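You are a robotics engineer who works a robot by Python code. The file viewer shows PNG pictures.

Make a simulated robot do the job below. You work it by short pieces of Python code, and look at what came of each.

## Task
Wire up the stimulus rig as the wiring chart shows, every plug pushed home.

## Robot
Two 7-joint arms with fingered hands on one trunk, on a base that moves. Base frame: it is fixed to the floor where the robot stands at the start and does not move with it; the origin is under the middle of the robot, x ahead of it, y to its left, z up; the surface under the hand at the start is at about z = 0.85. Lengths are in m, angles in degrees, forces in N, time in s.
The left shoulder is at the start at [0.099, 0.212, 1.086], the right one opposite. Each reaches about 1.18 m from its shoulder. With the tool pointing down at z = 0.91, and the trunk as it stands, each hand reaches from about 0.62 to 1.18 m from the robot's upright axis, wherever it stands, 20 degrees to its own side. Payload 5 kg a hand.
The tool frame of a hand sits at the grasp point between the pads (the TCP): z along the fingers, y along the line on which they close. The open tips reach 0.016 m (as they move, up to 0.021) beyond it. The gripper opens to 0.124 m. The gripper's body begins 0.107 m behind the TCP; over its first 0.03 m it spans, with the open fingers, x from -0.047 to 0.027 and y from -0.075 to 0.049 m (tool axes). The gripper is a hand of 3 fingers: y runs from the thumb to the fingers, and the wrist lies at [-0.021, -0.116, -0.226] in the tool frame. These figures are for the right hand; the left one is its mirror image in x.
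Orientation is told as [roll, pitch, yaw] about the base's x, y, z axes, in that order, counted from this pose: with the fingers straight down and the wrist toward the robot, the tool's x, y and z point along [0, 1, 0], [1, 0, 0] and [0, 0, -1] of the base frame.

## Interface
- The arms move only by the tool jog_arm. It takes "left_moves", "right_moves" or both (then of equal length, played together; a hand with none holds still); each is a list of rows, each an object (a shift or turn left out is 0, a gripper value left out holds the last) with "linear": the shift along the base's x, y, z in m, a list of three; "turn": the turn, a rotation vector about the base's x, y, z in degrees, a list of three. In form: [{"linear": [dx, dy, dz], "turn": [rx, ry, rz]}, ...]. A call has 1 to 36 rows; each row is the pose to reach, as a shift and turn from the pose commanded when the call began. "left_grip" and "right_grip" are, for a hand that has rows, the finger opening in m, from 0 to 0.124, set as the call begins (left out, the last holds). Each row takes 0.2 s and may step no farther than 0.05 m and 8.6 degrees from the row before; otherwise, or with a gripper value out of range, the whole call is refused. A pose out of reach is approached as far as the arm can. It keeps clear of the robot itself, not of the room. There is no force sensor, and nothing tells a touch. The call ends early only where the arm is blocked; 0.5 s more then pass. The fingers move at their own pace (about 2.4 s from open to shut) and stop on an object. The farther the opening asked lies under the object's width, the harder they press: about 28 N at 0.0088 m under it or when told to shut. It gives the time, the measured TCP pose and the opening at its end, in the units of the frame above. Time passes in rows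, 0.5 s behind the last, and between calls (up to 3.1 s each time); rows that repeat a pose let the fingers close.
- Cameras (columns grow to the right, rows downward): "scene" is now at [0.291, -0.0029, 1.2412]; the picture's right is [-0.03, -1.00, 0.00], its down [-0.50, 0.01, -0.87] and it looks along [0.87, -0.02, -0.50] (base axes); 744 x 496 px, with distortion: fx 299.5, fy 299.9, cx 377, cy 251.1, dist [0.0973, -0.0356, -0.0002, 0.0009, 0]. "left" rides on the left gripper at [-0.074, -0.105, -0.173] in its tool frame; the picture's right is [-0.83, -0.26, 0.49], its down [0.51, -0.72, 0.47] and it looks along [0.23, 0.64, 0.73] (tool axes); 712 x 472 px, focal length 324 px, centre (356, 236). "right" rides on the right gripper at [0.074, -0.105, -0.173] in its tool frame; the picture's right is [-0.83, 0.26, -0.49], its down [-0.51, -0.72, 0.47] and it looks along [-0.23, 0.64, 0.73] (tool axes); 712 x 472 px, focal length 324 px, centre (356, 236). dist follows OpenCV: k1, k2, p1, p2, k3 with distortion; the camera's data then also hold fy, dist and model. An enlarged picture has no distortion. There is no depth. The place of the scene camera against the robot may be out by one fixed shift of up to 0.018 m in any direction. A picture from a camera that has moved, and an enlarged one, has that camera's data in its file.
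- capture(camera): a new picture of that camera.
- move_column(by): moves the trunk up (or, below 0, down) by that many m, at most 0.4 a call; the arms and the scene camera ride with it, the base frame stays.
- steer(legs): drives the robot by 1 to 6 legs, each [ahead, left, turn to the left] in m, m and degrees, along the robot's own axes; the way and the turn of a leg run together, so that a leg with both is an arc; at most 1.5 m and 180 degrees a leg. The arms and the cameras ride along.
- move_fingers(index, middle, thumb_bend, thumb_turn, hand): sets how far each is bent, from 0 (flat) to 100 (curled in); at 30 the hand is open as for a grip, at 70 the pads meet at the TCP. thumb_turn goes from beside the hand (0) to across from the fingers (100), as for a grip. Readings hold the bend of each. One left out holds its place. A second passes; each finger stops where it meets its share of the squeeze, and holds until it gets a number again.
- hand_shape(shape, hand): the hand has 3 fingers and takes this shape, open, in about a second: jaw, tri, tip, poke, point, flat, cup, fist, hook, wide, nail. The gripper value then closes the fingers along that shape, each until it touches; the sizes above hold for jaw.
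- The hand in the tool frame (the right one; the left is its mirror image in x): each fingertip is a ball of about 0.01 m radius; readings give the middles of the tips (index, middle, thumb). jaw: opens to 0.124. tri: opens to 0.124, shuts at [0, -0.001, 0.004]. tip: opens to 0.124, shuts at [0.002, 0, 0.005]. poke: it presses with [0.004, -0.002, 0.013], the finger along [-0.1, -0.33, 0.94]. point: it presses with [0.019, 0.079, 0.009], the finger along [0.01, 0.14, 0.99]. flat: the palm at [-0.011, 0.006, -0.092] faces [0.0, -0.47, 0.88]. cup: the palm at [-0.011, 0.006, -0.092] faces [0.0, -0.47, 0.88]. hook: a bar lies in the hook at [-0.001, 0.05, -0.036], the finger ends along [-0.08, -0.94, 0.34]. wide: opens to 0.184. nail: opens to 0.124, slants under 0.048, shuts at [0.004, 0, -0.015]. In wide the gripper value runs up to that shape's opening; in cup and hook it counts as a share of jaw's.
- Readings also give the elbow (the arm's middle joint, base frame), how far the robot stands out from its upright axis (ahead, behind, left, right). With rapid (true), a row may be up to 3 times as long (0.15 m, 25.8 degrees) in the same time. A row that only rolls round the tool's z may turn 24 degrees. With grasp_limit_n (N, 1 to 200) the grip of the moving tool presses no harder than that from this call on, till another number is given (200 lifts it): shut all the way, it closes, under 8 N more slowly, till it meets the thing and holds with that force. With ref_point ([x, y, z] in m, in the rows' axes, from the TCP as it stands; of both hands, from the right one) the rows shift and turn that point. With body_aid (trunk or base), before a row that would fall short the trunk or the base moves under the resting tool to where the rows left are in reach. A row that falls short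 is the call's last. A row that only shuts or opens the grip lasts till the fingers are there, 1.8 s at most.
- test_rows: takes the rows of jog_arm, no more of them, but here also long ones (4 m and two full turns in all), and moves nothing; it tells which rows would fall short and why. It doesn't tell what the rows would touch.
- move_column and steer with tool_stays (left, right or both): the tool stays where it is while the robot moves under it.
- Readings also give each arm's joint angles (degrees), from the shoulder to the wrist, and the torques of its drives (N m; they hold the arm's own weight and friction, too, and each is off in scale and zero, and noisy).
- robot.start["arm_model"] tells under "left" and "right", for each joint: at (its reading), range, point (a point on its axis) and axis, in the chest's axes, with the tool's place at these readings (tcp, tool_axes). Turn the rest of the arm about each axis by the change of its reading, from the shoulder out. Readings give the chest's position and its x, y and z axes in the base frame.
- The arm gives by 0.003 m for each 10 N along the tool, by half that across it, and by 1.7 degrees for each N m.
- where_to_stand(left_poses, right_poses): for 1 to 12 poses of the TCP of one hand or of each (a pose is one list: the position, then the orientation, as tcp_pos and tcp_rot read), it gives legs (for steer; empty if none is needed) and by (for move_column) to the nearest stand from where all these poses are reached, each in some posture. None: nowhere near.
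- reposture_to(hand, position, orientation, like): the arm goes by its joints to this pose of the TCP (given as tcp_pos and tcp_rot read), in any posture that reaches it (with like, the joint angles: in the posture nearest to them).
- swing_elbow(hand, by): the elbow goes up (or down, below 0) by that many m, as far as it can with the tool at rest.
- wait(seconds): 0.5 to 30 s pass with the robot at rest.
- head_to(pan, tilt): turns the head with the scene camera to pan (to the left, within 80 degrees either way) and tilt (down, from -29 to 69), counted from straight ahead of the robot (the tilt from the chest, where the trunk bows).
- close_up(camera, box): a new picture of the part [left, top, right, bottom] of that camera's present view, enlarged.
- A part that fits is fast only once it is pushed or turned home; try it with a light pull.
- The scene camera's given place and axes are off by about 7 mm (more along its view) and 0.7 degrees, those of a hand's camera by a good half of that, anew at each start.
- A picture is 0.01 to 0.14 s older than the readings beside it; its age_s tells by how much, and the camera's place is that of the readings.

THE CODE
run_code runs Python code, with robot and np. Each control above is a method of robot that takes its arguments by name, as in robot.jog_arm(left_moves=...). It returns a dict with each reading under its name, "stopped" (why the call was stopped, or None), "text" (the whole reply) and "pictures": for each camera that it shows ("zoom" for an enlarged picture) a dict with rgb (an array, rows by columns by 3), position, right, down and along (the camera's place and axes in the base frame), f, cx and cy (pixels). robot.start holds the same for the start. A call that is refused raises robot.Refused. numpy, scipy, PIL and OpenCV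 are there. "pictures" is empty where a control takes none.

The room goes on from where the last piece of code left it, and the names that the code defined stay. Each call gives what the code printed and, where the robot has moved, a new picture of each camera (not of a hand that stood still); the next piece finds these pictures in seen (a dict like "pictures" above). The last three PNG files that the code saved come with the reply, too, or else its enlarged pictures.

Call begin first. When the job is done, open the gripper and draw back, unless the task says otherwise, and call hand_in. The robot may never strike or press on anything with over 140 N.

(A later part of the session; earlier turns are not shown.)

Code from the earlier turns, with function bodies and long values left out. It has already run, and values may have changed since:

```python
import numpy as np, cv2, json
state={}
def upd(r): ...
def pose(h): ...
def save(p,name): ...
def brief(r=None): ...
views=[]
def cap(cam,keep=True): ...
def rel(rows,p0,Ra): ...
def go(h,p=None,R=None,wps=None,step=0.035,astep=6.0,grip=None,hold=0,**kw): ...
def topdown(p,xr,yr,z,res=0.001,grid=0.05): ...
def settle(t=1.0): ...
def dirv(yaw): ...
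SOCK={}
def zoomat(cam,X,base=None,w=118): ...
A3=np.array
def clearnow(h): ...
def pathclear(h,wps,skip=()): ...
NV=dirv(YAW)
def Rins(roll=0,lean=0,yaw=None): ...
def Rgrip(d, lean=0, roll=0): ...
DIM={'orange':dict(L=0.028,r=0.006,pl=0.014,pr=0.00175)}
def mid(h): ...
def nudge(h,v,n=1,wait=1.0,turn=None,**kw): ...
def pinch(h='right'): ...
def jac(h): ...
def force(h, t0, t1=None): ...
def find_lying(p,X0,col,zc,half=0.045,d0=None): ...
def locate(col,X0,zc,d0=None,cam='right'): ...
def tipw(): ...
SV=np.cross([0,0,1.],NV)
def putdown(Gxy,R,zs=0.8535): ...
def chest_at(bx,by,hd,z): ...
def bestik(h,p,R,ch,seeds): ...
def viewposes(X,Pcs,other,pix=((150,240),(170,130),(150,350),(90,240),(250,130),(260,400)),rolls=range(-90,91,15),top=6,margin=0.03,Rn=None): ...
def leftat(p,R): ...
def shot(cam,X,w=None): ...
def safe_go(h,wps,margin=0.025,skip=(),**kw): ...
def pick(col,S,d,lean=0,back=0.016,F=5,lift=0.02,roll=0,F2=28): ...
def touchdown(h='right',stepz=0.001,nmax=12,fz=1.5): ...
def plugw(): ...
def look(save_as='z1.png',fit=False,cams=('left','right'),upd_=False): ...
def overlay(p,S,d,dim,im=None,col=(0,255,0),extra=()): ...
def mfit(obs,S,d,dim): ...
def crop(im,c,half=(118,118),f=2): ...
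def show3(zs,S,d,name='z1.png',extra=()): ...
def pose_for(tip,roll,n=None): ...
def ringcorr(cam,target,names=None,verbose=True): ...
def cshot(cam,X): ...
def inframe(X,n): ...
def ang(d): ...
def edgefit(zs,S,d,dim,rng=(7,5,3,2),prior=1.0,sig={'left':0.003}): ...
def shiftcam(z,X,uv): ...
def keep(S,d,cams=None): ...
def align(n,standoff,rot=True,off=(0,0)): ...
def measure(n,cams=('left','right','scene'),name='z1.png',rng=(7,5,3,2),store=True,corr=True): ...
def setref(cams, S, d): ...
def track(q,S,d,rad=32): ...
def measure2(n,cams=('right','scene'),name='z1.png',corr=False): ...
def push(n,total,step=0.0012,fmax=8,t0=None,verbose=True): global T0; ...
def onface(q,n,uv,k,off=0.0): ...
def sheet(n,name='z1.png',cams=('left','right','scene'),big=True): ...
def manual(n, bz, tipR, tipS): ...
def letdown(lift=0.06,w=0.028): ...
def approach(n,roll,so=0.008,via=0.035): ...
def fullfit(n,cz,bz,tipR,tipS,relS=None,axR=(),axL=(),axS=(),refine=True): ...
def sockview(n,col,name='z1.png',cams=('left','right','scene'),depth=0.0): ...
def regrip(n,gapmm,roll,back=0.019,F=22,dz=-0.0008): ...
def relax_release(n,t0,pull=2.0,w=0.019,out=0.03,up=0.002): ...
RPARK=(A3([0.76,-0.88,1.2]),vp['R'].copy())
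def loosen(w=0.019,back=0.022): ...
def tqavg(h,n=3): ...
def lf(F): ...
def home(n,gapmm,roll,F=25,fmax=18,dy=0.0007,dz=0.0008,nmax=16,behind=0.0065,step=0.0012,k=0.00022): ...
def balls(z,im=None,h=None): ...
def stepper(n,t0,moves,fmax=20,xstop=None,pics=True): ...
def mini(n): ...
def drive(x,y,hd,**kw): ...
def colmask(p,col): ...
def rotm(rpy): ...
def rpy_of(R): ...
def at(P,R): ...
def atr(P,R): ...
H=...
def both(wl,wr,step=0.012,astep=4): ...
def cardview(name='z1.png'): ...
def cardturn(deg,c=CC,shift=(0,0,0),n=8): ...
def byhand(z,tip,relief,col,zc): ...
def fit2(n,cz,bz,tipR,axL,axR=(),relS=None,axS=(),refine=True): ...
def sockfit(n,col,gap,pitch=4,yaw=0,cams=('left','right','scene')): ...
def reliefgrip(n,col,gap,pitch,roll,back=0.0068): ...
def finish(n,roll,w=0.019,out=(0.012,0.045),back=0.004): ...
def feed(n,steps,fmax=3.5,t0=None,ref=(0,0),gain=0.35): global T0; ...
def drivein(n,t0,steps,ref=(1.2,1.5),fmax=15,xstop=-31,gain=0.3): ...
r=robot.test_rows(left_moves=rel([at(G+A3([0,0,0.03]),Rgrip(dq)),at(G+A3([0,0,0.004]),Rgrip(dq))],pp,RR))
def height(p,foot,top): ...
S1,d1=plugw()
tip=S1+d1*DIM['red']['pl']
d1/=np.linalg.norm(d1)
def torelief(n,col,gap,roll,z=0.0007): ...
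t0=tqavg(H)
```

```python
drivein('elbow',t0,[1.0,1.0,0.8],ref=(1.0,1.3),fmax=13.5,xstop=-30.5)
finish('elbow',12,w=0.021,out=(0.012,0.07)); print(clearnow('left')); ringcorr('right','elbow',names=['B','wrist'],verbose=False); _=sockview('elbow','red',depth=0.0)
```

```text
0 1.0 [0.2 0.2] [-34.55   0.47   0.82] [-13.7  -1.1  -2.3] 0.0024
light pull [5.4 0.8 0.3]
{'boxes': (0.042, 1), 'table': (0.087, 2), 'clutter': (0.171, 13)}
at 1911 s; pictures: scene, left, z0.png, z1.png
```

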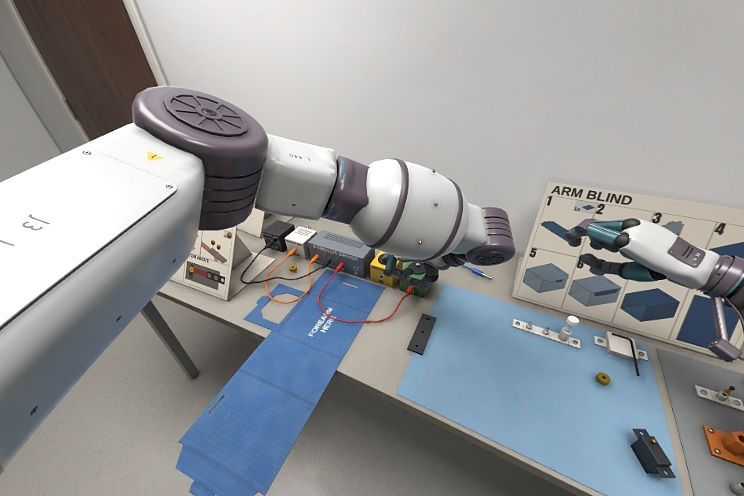

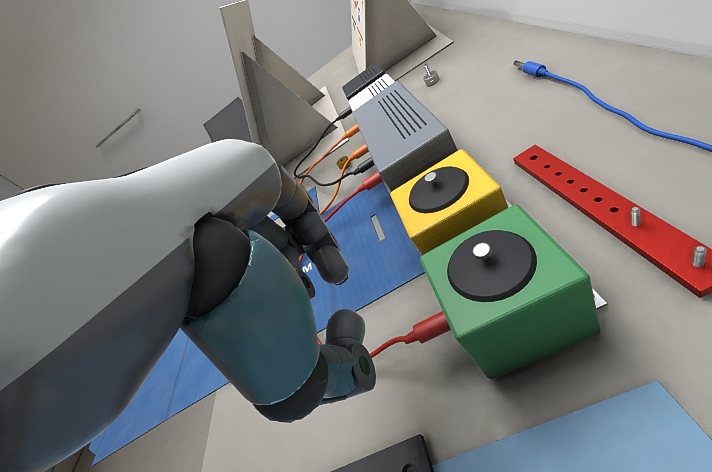

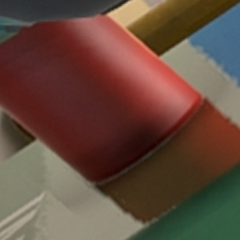

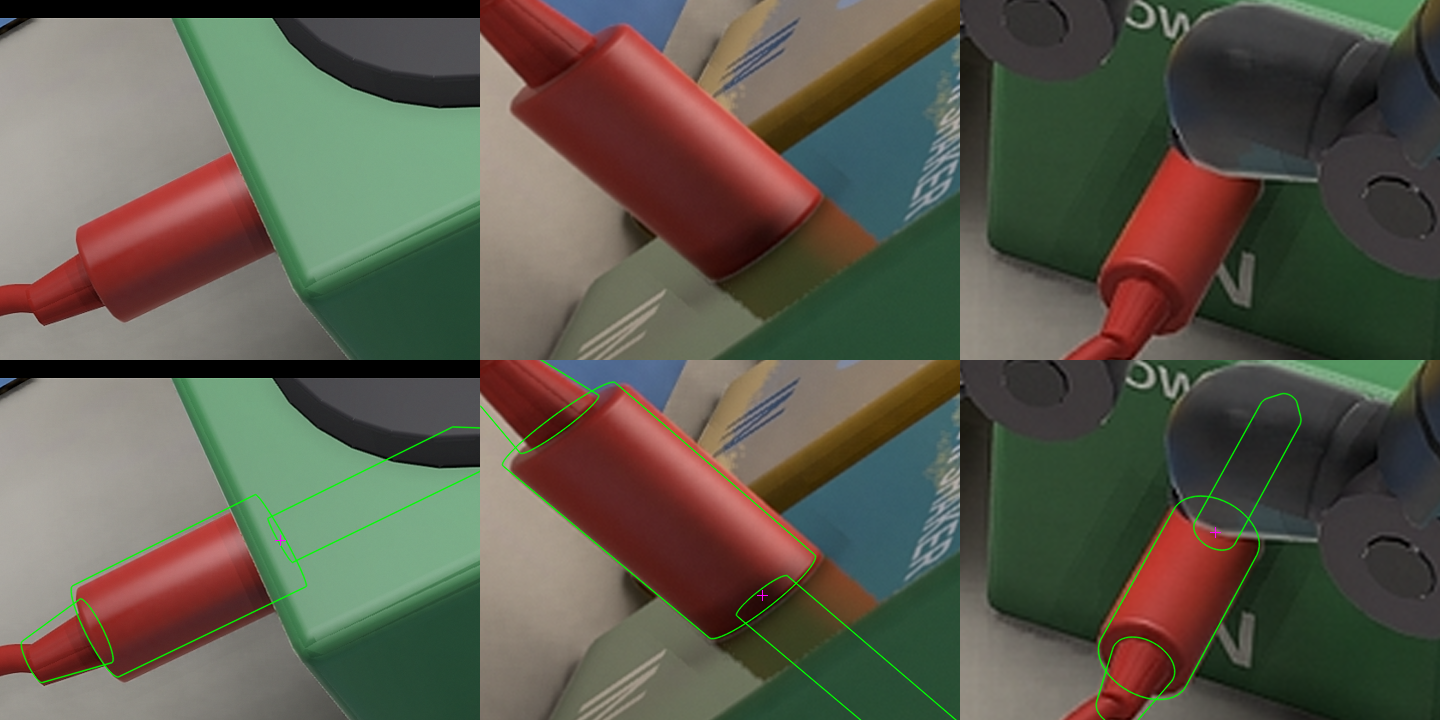

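```python
upd(robot.swing_elbow(hand='right',by=0.05))
safe_go('right',[(A3([0.76,-0.98,1.22]),RPARK[1])],step=0.03)
safe_go('left',[at([0.74,-0.62,1.12],Rins(0,0,-40))],step=0.03); settle(1.5)
print([(v['id'],v['cam'],np.round(v['position'],2).tolist()) for v in views[:22] if v['cam']=='scene'])
first=dict(robot.start['pictures']['scene']); first['cam']='scene'
now=cap('scene',False)
cands=[first]+[v for v in views[:12] if v['cam']=='scene'][:1]
ims=[np.asarray(topdown(p,(0.25,0.85),(-0.65,-0.15),0.851,res=0.001)) for p in cands+[now]]
save(np.hstack(ims),'z1.png')
```

```text
[(0, 'scene', [0.17, -0.04, 1.49]), (11, 'scene', [0.14, -0.01, 1.45]), (15, 'scene', [0.17, -0.04, 1.49]), (17, 'scene', [0.16, -0.37, 1.5]), (20, 'scene', [0.25, -0.38, 1.27])]
at 1917 s; pictures: scene, right, left, z1.png
```

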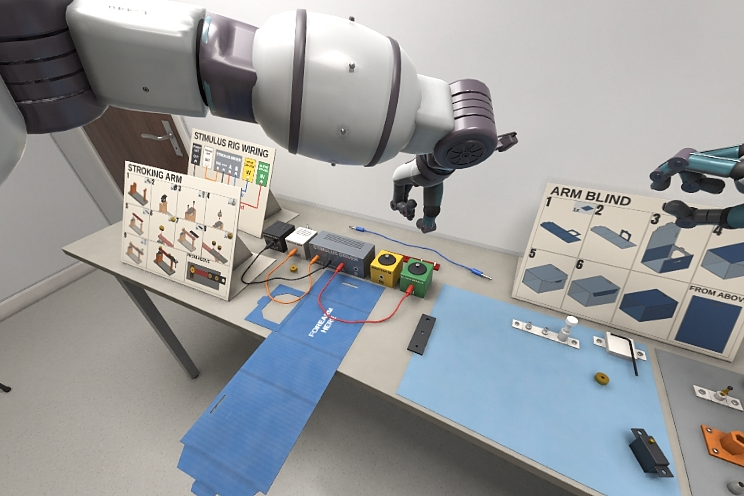

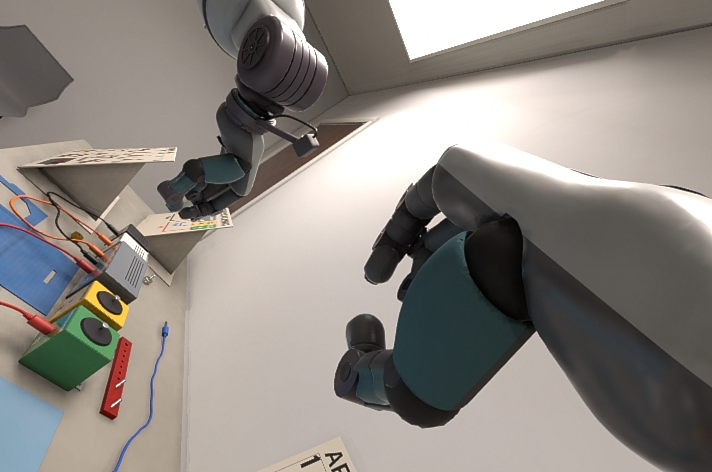

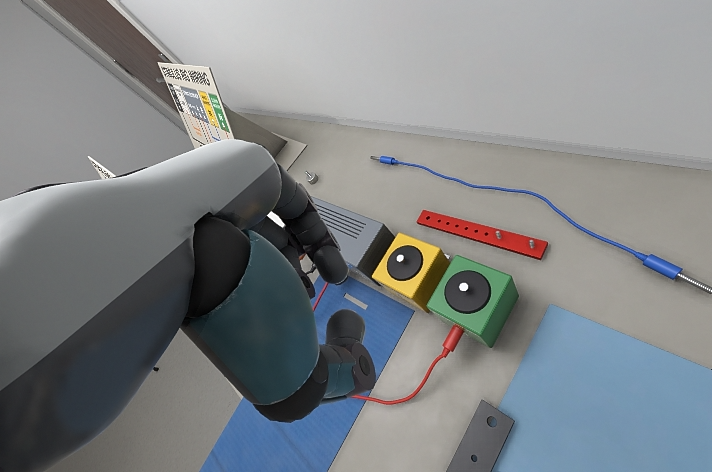

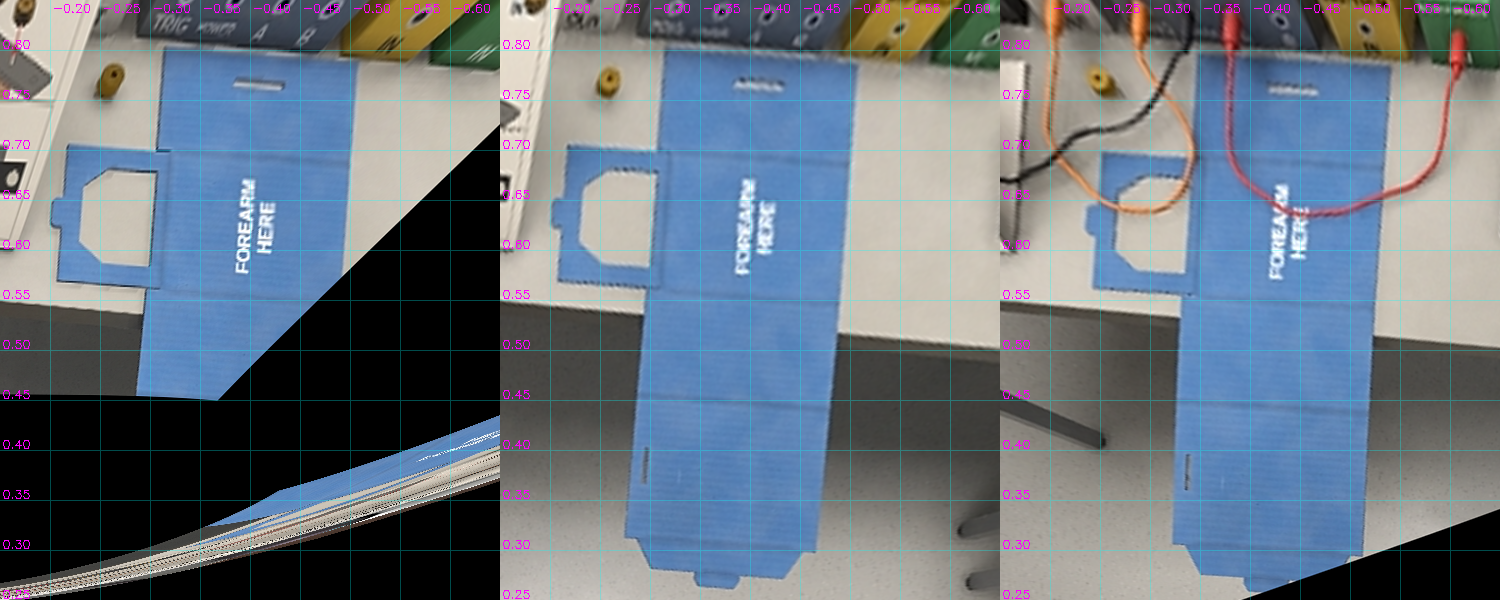

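```python
REFV=[v for v in views[:12] if v['cam']=='scene'][0]
def cardview(name='z1.png'):
    p=cap('scene',False); save(np.hstack([np.asarray(topdown(q,(0.25,0.85),(-0.70,-0.10),0.851,res=0.001)) for q in (REFV,p)]),name)
Rr=Rins(1.5,0,-15)
wps=[at([0.62,-0.48,0.98],Rr),at([0.585,-0.445,0.872],Rr)]
safe_go('left',wps,step=0.02,skip=('table',),grip=0.03); settle(1.5); print(state['left_joint angles'])
touchdown('left',stepz=0.0015,nmax=14,fz=2.0); t0=tqavg('left',2)
nudge('left',[0.003,0.02,0],n=8,wait=0); print(force('left',t0,tqavg('left',2)),pinch('left')); cardview()
```

```text
[112.9, 35.8, -122.9, 110.7, 54.6, -89.6, 143.5]
touch at [ 0.5871 -0.4434  0.8609] [0.4 0.7 2.4]
[-1.0087 -0.8189  0.7421] [ 0.5898 -0.4231  0.8616]
at 1934 s; pictures: scene, left, z1.png
```

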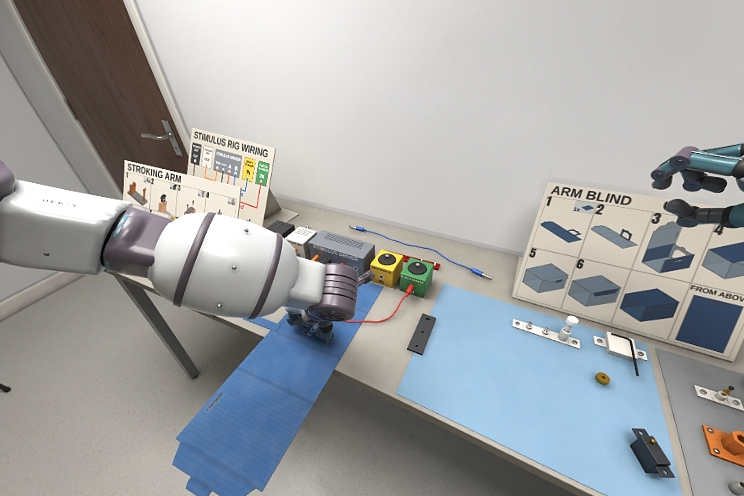

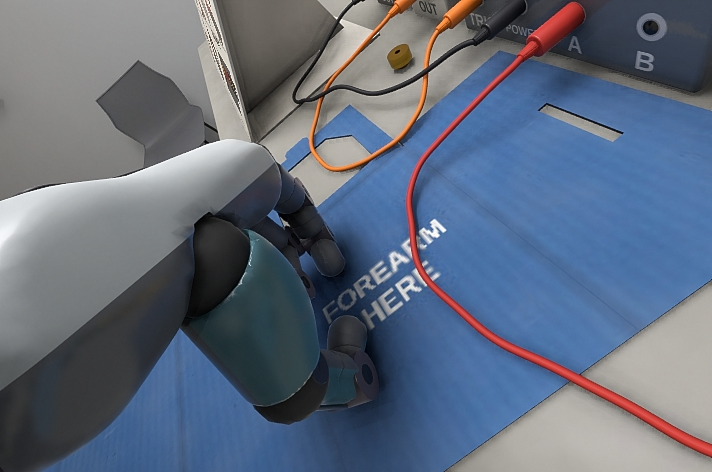

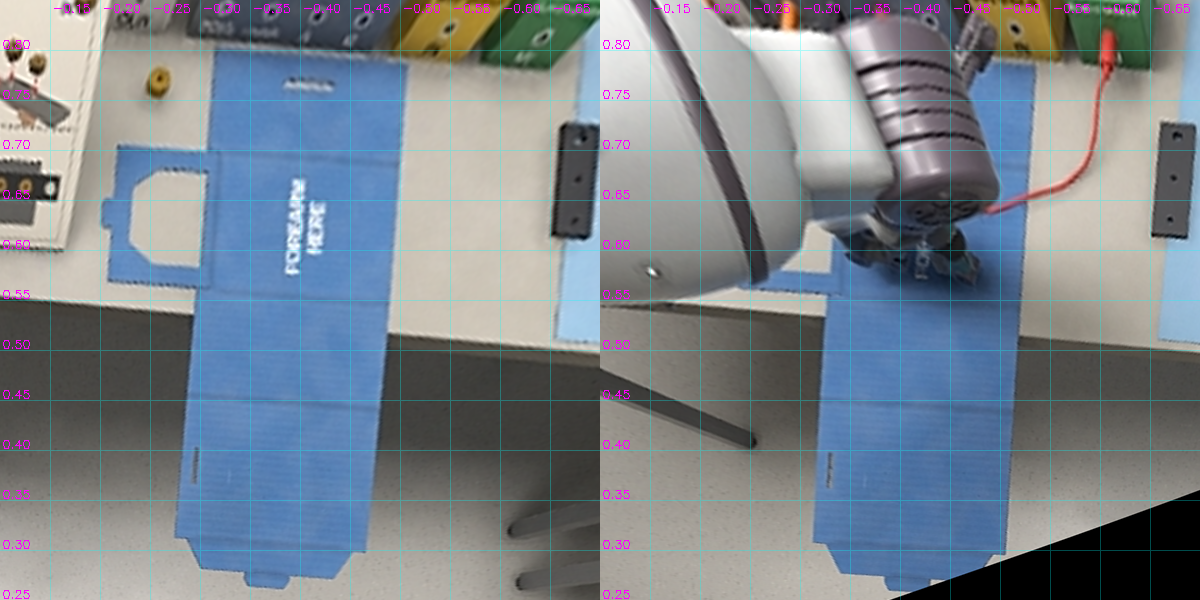

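```python
nudge('left',[0,0,0.045],n=3,wait=0)
upd(robot.jog_arm(left_moves=[{}]*6,left_grip=0.062)); settle(0.5); print(state['left_fingertips'])
ft=A3(state['left_fingertips']); Rr=Rins(0,0,-15); m=(ft[0]+ft[2])/2
print('tip heights',(Rr@ft.T)[2])
go('left',A3([0.585,-0.44,0.871])-Rr@m,Rr,step=0.01); settle(1.5)
touchdown('left',stepz=0.0015,nmax=14,fz=2.5); t0=tqavg('left',2)
nudge('left',[0.002,0.016,0],n=8,wait=0); print(force('left',t0,tqavg('left',2)),pinch('left')); cardview()
```

```text
[[-0.001, 0.0404, -0.0027], [0.0131, -0.004, -0.0573], [-0.0002, -0.0411, -0.0051]]
tip heights [0.0027 0.0573 0.0051]
touch at [ 0.5861 -0.441   0.8653] [ 0.7 -0.3  2.7]
[ 0.7303  1.4261 -1.3584] [ 0.5895 -0.4238  0.8656]
at 1949 s; pictures: scene, left, z1.png
```

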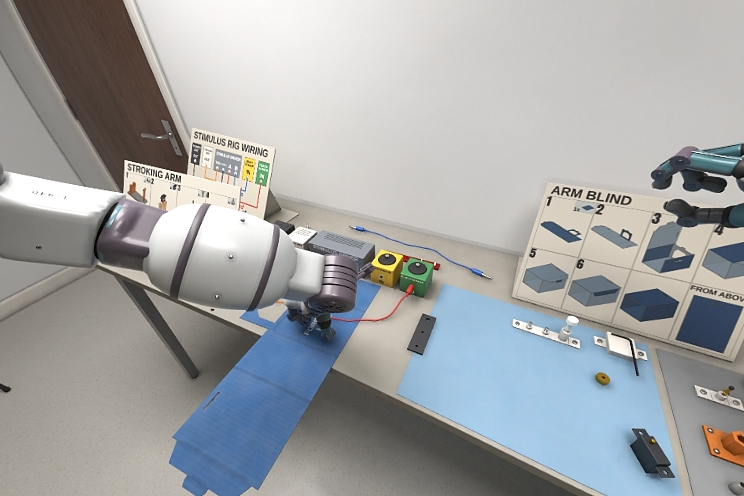

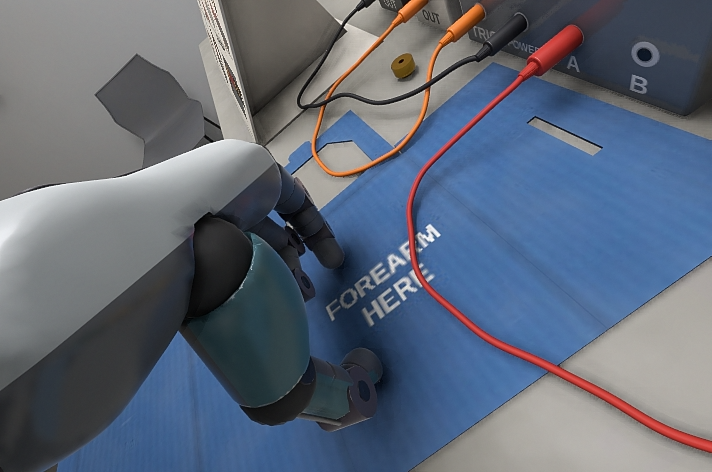

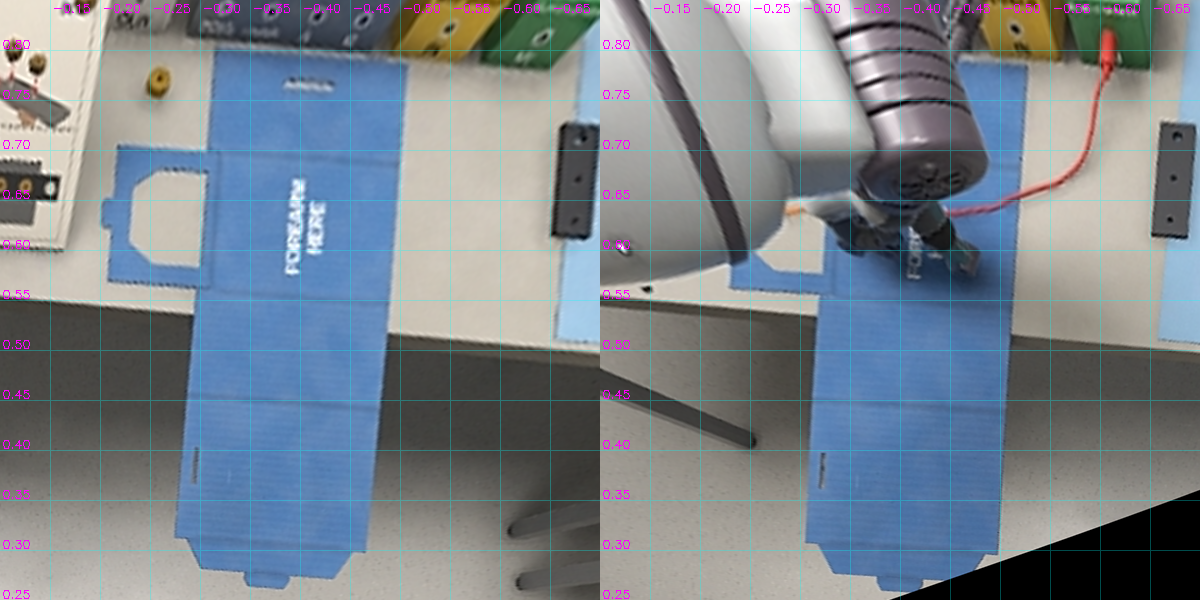

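```python
nudge('left',[0,0,-0.0012],wait=0); print(force('left',t0,tqavg('left',2)))
nudge('left',[0.003,0.022,0],n=11,wait=0,turn=[0,0,-1]); print(force('left',t0,tqavg('left',2)),pinch('left')); cardview()
```

```text
[ 0.0569  1.3784 -0.9125]
[-2.414  -2.3228  3.6657] [ 0.591  -0.4041  0.8663]
at 1954 s; pictures: scene, left, z1.png
```

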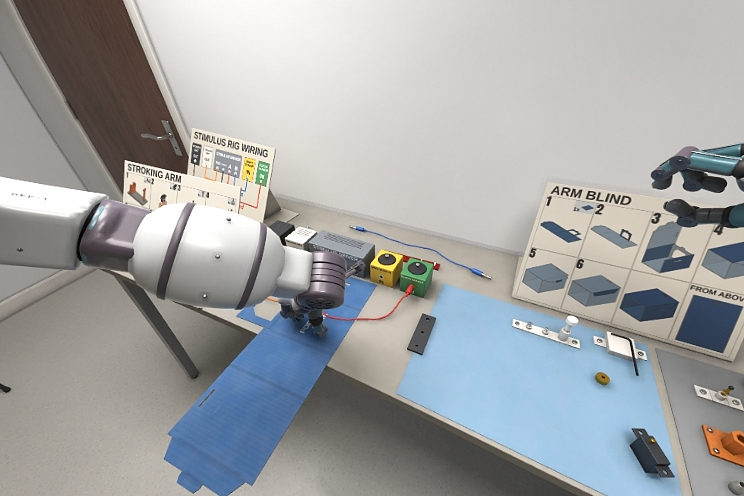

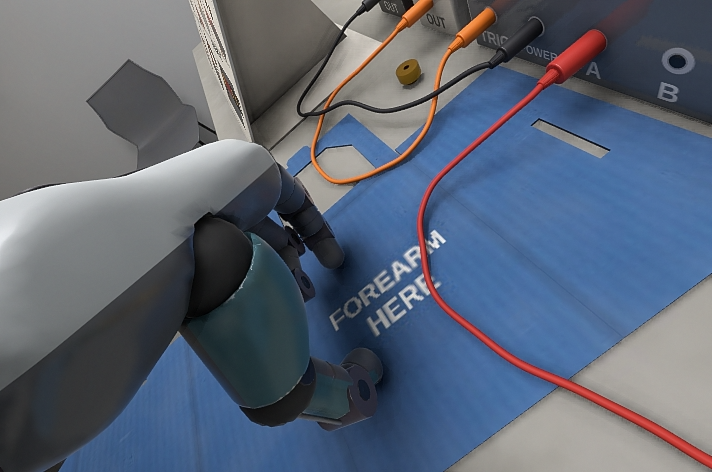

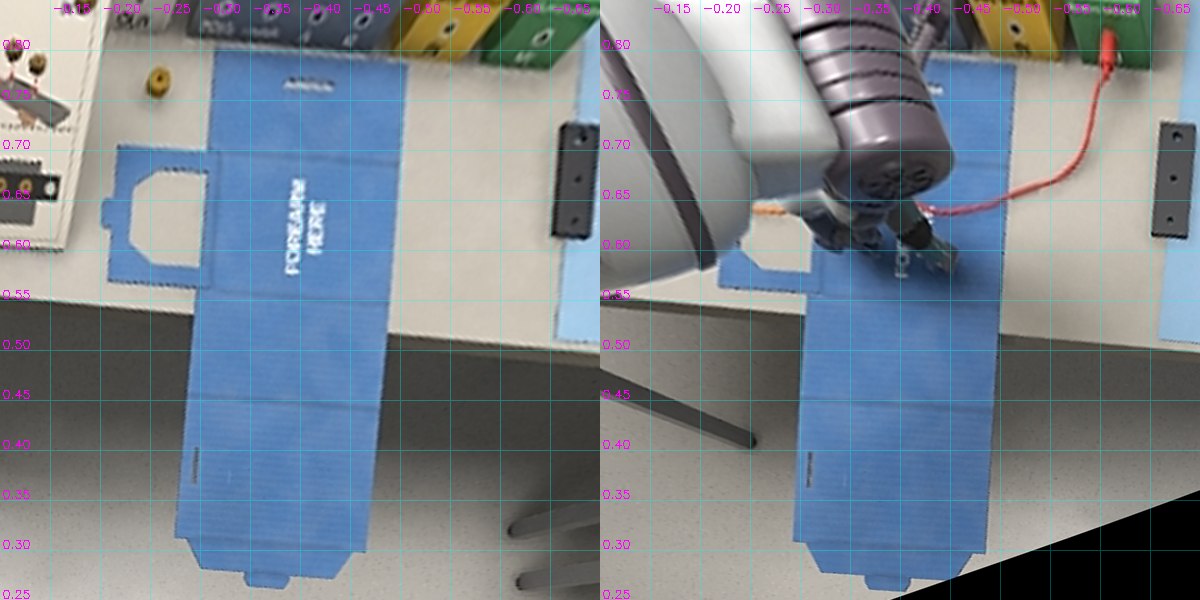

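```python
nudge('left',[0.004,0.013,0],n=7,wait=0,turn=[0,0,-1.5])
nudge('left',[0,0,0.012],n=3,wait=0); nudge('left',[0,0,0.08],n=3,wait=0)
safe_go('right',[(A3([0.66,-1.10,1.30]),RPARK[1])],step=0.03); print(clearnow('right'))
Xp=A3([0.925,-0.785,0.857]); d0=dirv(-103); Rg=Rgrip(d0)
wps=[at([0.70,-0.58,1.04],rotm([0,0,30])),at([0.88,-0.72,1.02],Rg),at(Xp-d0*0.025+A3([0,0,0.075]),Rg)]
pp,RR=pose('left'); print(robot.test_rows(left_moves=rel(wps+[at(Xp+A3([0,0,0.003]),Rg)],pp,RR))['text'][:300])
safe_go('left',wps,step=0.03,grip=0.024); settle(1.5); brief(); print(clearnow('left')); cardview()
z=zoomat('left',Xp+d0*0.01,w=150); save(z,'z0.png')
```

```text
{'table': (0.209, 22), 'clutter2': (0.239, 19), 'clutter': (0.341, 19)}
every row is in reach
left fingertips at the last pose, as now bent (base frame): [[0.966, -0.795, 0.859], [0.926, -0.772, 0.913], [0.885, -0.777, 0.861]]
left [0.9317, -0.7614, 0.9291] [0.0, 0.3, -12.8] w 0.0253 nail q [108.4, 0.6, -108.9, 54.0, 77.9, -41.4, 36.4] elb [0.4627, -0.4865, 1.273]
right [0.6584, -1.1, 1.3004] [-36.6, -49.3, 93.5] w 0.0248 nail q [3.8, 62.2, 45.4, 114.5, 136.7, -52.4, -71.3] elb [0.1913, -1.4249, 1.1067]
t 1965.4 base [0.0033, -0.8032, 15.5] chest [0.0348, -0.7964, 1.3113] trunk [-0.494, 0.069] out [0.978, 0.26, 0.286, 0.764]
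{'blind': (0.078, 8), 'boxes': (0.08, 2), 'table': (0.084, 0)}
at 1965 s; pictures: scene, right, left, z1.png, z0.png
```

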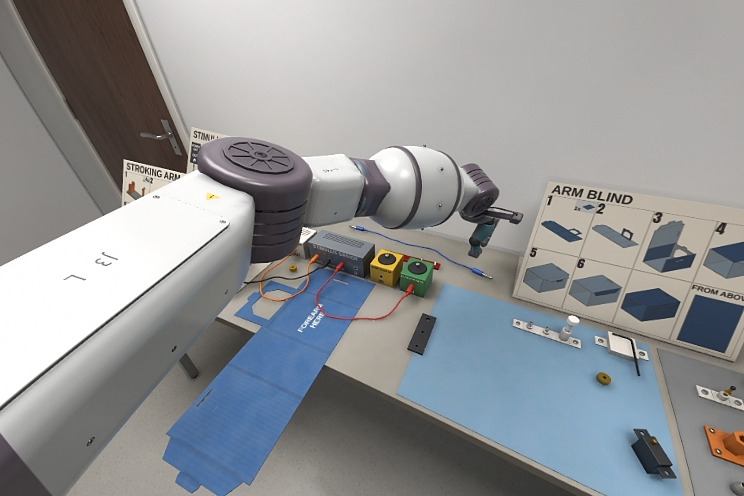

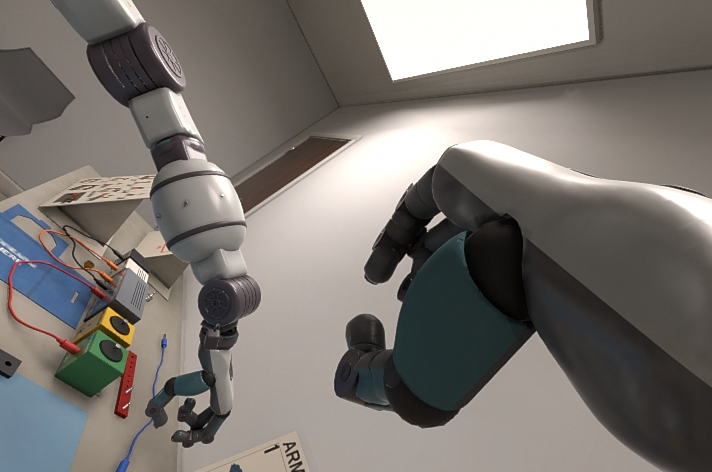

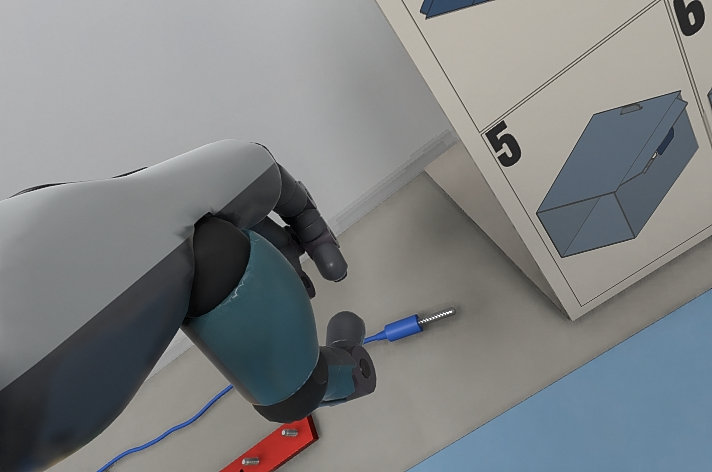

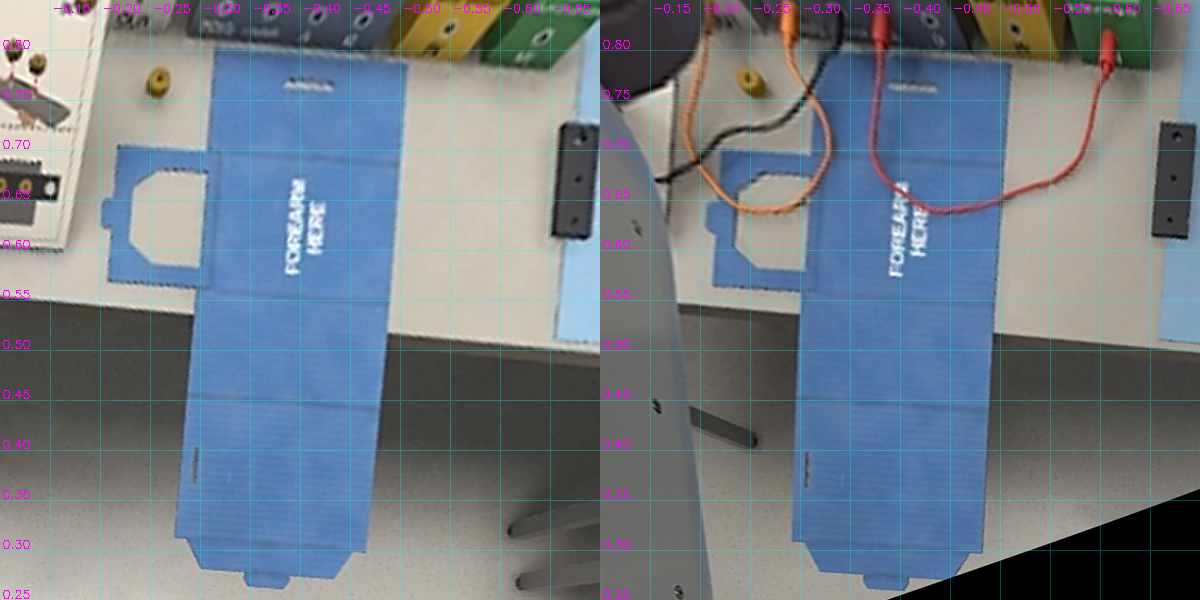

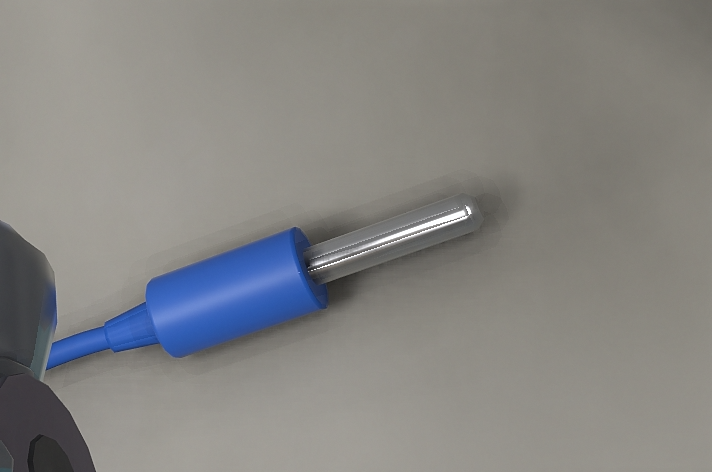

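```python
drive(0.10,-0.803,15.5,tool_stays='left'); settle(1.5); print(clearnow('right'))
z=zoomat('left',Xp+d0*0.01,w=150); save(z,'z0.png')
lift=[at([0.95,-0.765,0.95],Rg),at([0.975,-0.72,1.06],Rg),at([0.985,-0.64,1.20],Rg),at([0.985,-0.57,1.32],Rg),at([0.98,-0.55,1.42],Rg)]
pp,RR=pose('left'); print(robot.test_rows(left_moves=rel([at(Xp+A3([0,0,0.003]),Rg)]+lift,pp,RR))['text'][:400]); print(pathclear('left',[at(Xp+A3([0,0,0.003]),Rg)]+lift,skip=('table',)))
```

```text
left [0.9335, -0.7626, 0.9299] [0.0, 0.3, -12.8] w 0.0253 nail q [113.1, 9.6, -113.0, 78.3, 64.5, -43.3, 57.9] elb [0.5433, -0.4172, 1.3123]
right [0.7564, -1.1002, 1.3019] [-36.7, -49.4, 93.5] w 0.0248 nail q [3.7, 62.2, 45.3, 114.5, 136.7, -52.4, -71.4] elb [0.2907, -1.4257, 1.1064]
t 1968.2 base [0.1008, -0.8038, 15.4] chest [0.1309, -0.7963, 1.3122] trunk [-0.493, 0.07] out [0.884, 0.26, 0.349, 0.764]
{'table': (0.181, 23), 'clutter2': (0.183, 20), 'blind': (0.274, 2)}
every row is in reach
left fingertips at the last pose, as now bent (base frame): [[1.002, -0.556, 1.419], [0.98, -0.533, 1.461], [0.958, -0.544, 1.42]]
(0.043, 'wall', 4, [0.983, -0.658, 1.147])
at 1970 s; pictures: scene, right, z0.png
```

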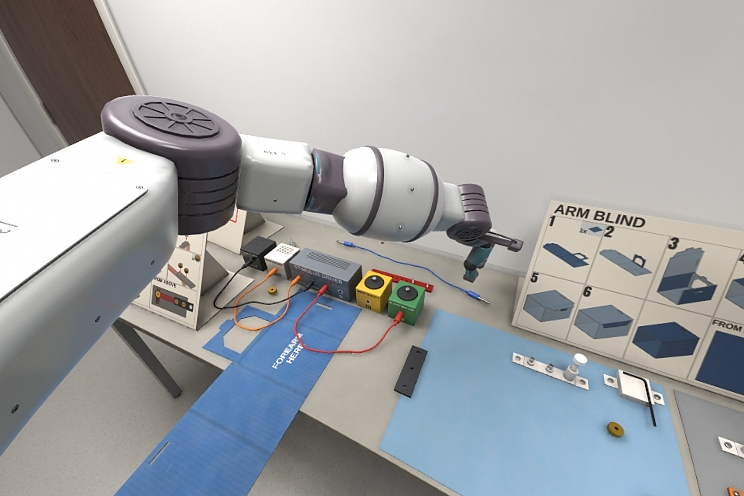

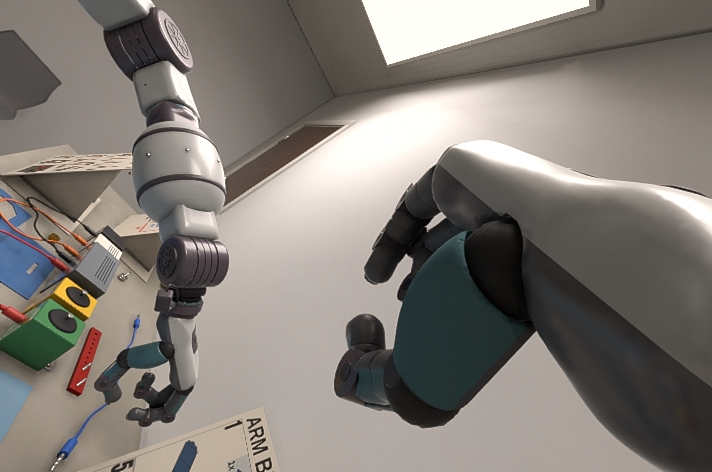

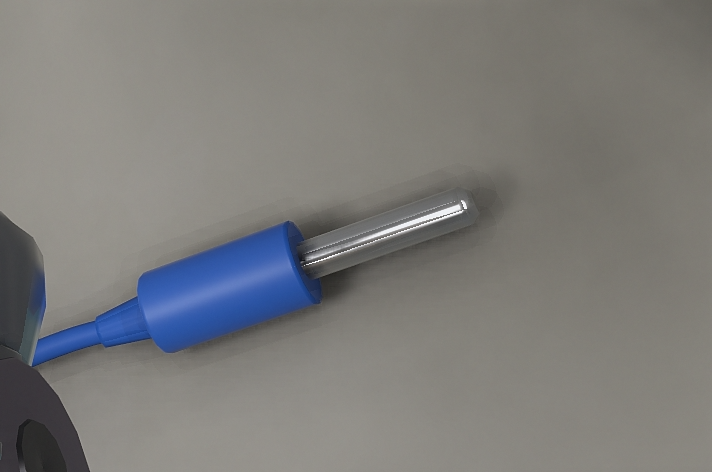

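```python
S_,d_,ov=byhand(z,(478,204),(100,332),'blue',0.8566); save(ov,'z0.png')
pick('blue',S_,d_,back=0.017,F=5,F2=None,lift=0.021)
assert state['left_grip_width']>0.006
Rg=Rgrip(d_)
lift=[at([0.95,-0.765,0.95],Rg),at([0.975,-0.72,1.06],Rg),at([0.985,-0.64,1.20],Rg)]
safe_go('left',lift,step=0.013,skip=('table',)); settle(0.5); brief()
```

```text
len 0.0678 want 0.0675 [ 0.9249 -0.7856  0.8566] yaw -110.8
touch at [ 0.931  -0.7697  0.8594] [-0.6  1.3  4.4]
width 0.0085 in hand [-0.0204 -0.0021 -0.0122] [-1.      0.0007  0.0017]
left [0.9882, -0.6367, 1.1848] [-0.1, 0.0, -20.8] w 0.0085 nail q [124.2, 17.9, -101.6, 68.5, 95.3, -52.4, 16.4] elb [0.4987, -0.3569, 1.4138]
right [0.7571, -1.1003, 1.301] [-36.6, -49.3, 93.5] w 0.0248 nail q [3.6, 62.0, 45.0, 114.5, 136.6, -52.4, -71.6] elb [0.2932, -1.4247, 1.1069]
t 1993.4 base [0.1009, -0.8038, 15.4] chest [0.1302, -0.7965, 1.3155] trunk [-0.493, 0.07] out [0.961, 0.26, 0.415, 0.763]
at 1993 s; pictures: scene, left, z0.png
```

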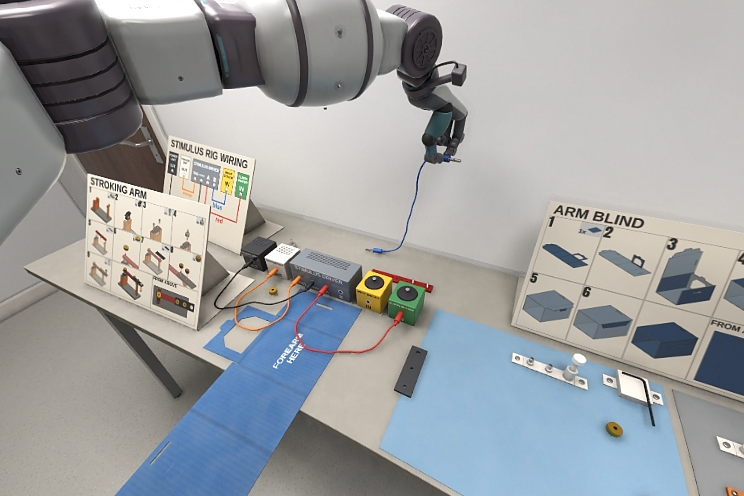

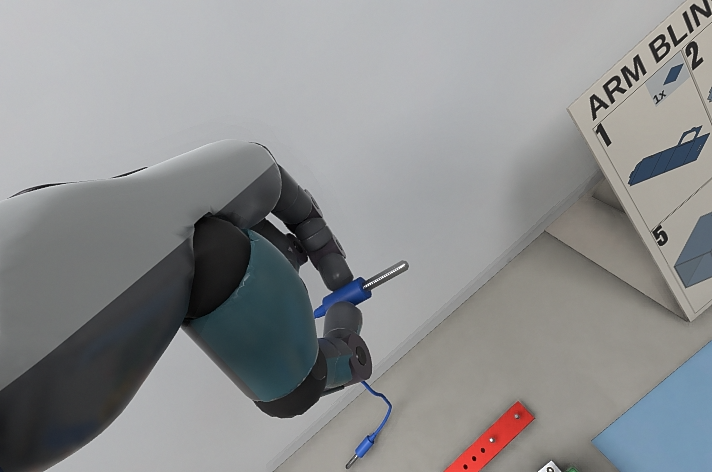

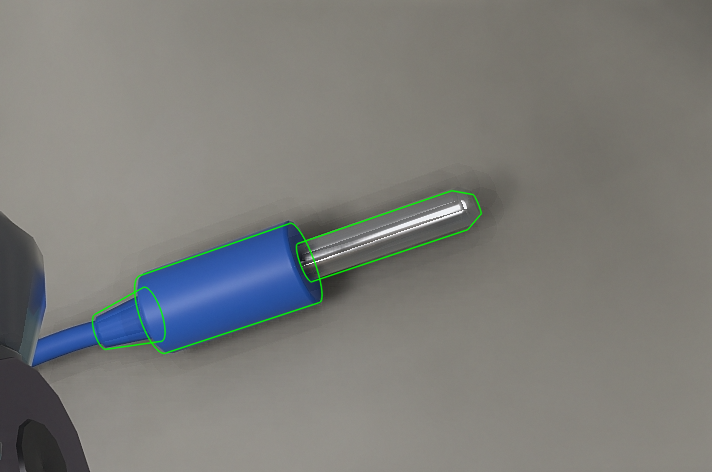

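```python
safe_go('left',[at([0.99,-0.58,1.32],Rg),at([0.985,-0.56,1.415],Rg)],step=0.011); settle(1.5); print(state['left_grip_width'],state['left_joint angles'])
a=cap('scene',False); save(a,'a.png')
assert state['left_grip_width']>0.005
drive(0.0,-0.805,15.3); upd(robot.head_to(pan=8,tilt=32)); settle(1.0)
wps=[at([0.82,-0.55,1.41],rotm([0,0,20])),at([0.80,-0.55,1.37],rotm([0,0,55]))]
pp,RR=pose('left'); r=robot.test_rows(left_moves=rel(wps,pp,RR)); print(r['text'][:300])
if r['text'].startswith('every'): safe_go('left',wps,step=0.011,astep=4); settle(2); brief()
```

```text
0.0001 [133.5, 16.6, -93.4, 51.5, 105.5, -69.4, 0.4]
Traceback (most recent call last):
  File "code209", line 3, in <module>
    assert state['left_grip_width']>0.005
           ^^^^^^^^^^^^^^^^^^^^^^^^^^^^^^
AssertionError
at 2000 s; pictures: scene, left, a.png
```

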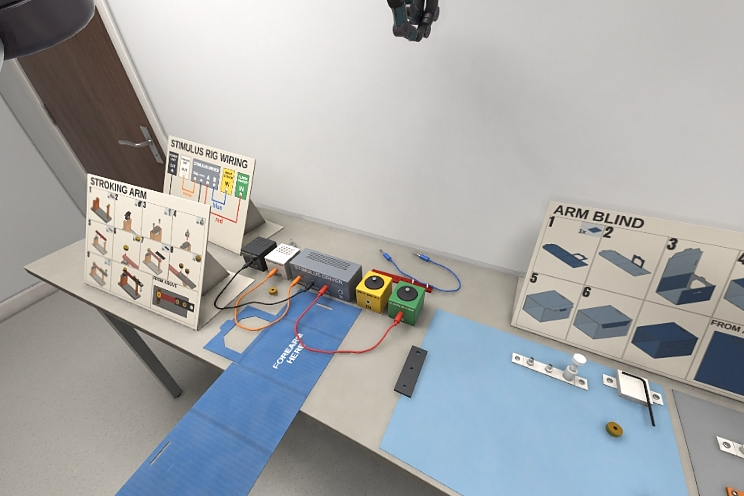

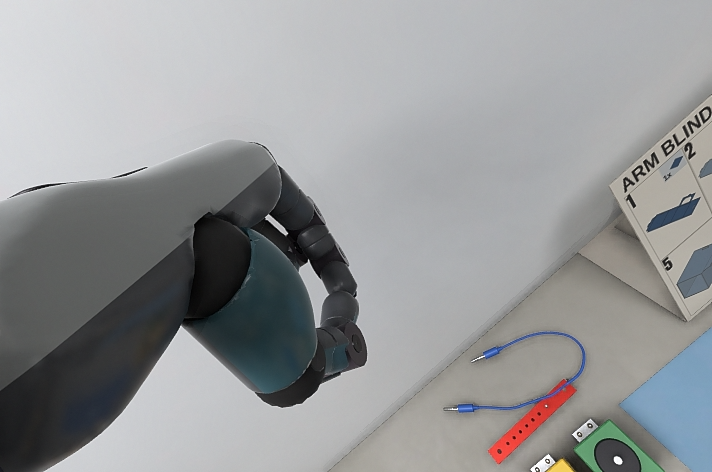

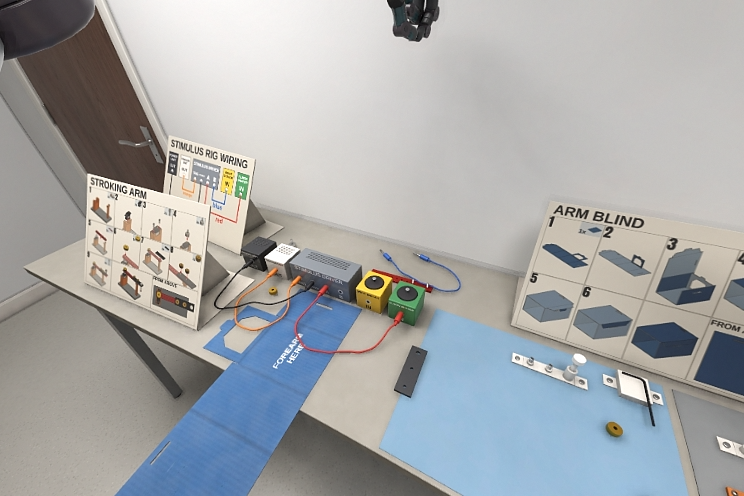

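```python
safe_go('left',[at([0.90,-0.50,1.06],rotm([0,0,-10]))],step=0.03,grip=0.024); settle(1.5); brief()
b=cap('left',False); s=cap('scene',False)
A_=np.asarray(topdown(b,(0.86,1.12),(-0.78,-0.40),0.855,res=0.0005,grid=0.05)); B_=np.asarray(topdown([v for v in views if v['cam']=='scene' and v['id']==17][0],(0.86,1.12),(-0.78,-0.40),0.855,res=0.0005,grid=0.05))
save(np.hstack([A_[:,:750],B_[:,:750]]),'z1.png')
save(zoomat('scene',A3([0.97,-0.58,0.86]),s,w=130),'z0.png')
```

```text
left [0.9036, -0.4957, 1.0464] [0.3, 0.1, -10.0] w 0.0217 nail q [121.3, 35.4, -110.3, 88.1, 78.0, -44.2, 35.9] elb [0.4186, -0.2415, 1.3697]
right [0.7572, -1.1003, 1.3009] [-36.6, -49.3, 93.5] w 0.025 nail q [3.9, 62.1, 45.3, 114.5, 136.6, -52.5, -71.3] elb [0.2879, -1.4235, 1.1049]
t 2004.2 base [0.101, -0.8038, 15.4] chest [0.1325, -0.7956, 1.3134] trunk [-0.493, 0.07] out [0.926, 0.26, 0.554, 0.764]
at 2004 s; pictures: scene, left, z1.png, z0.png
```

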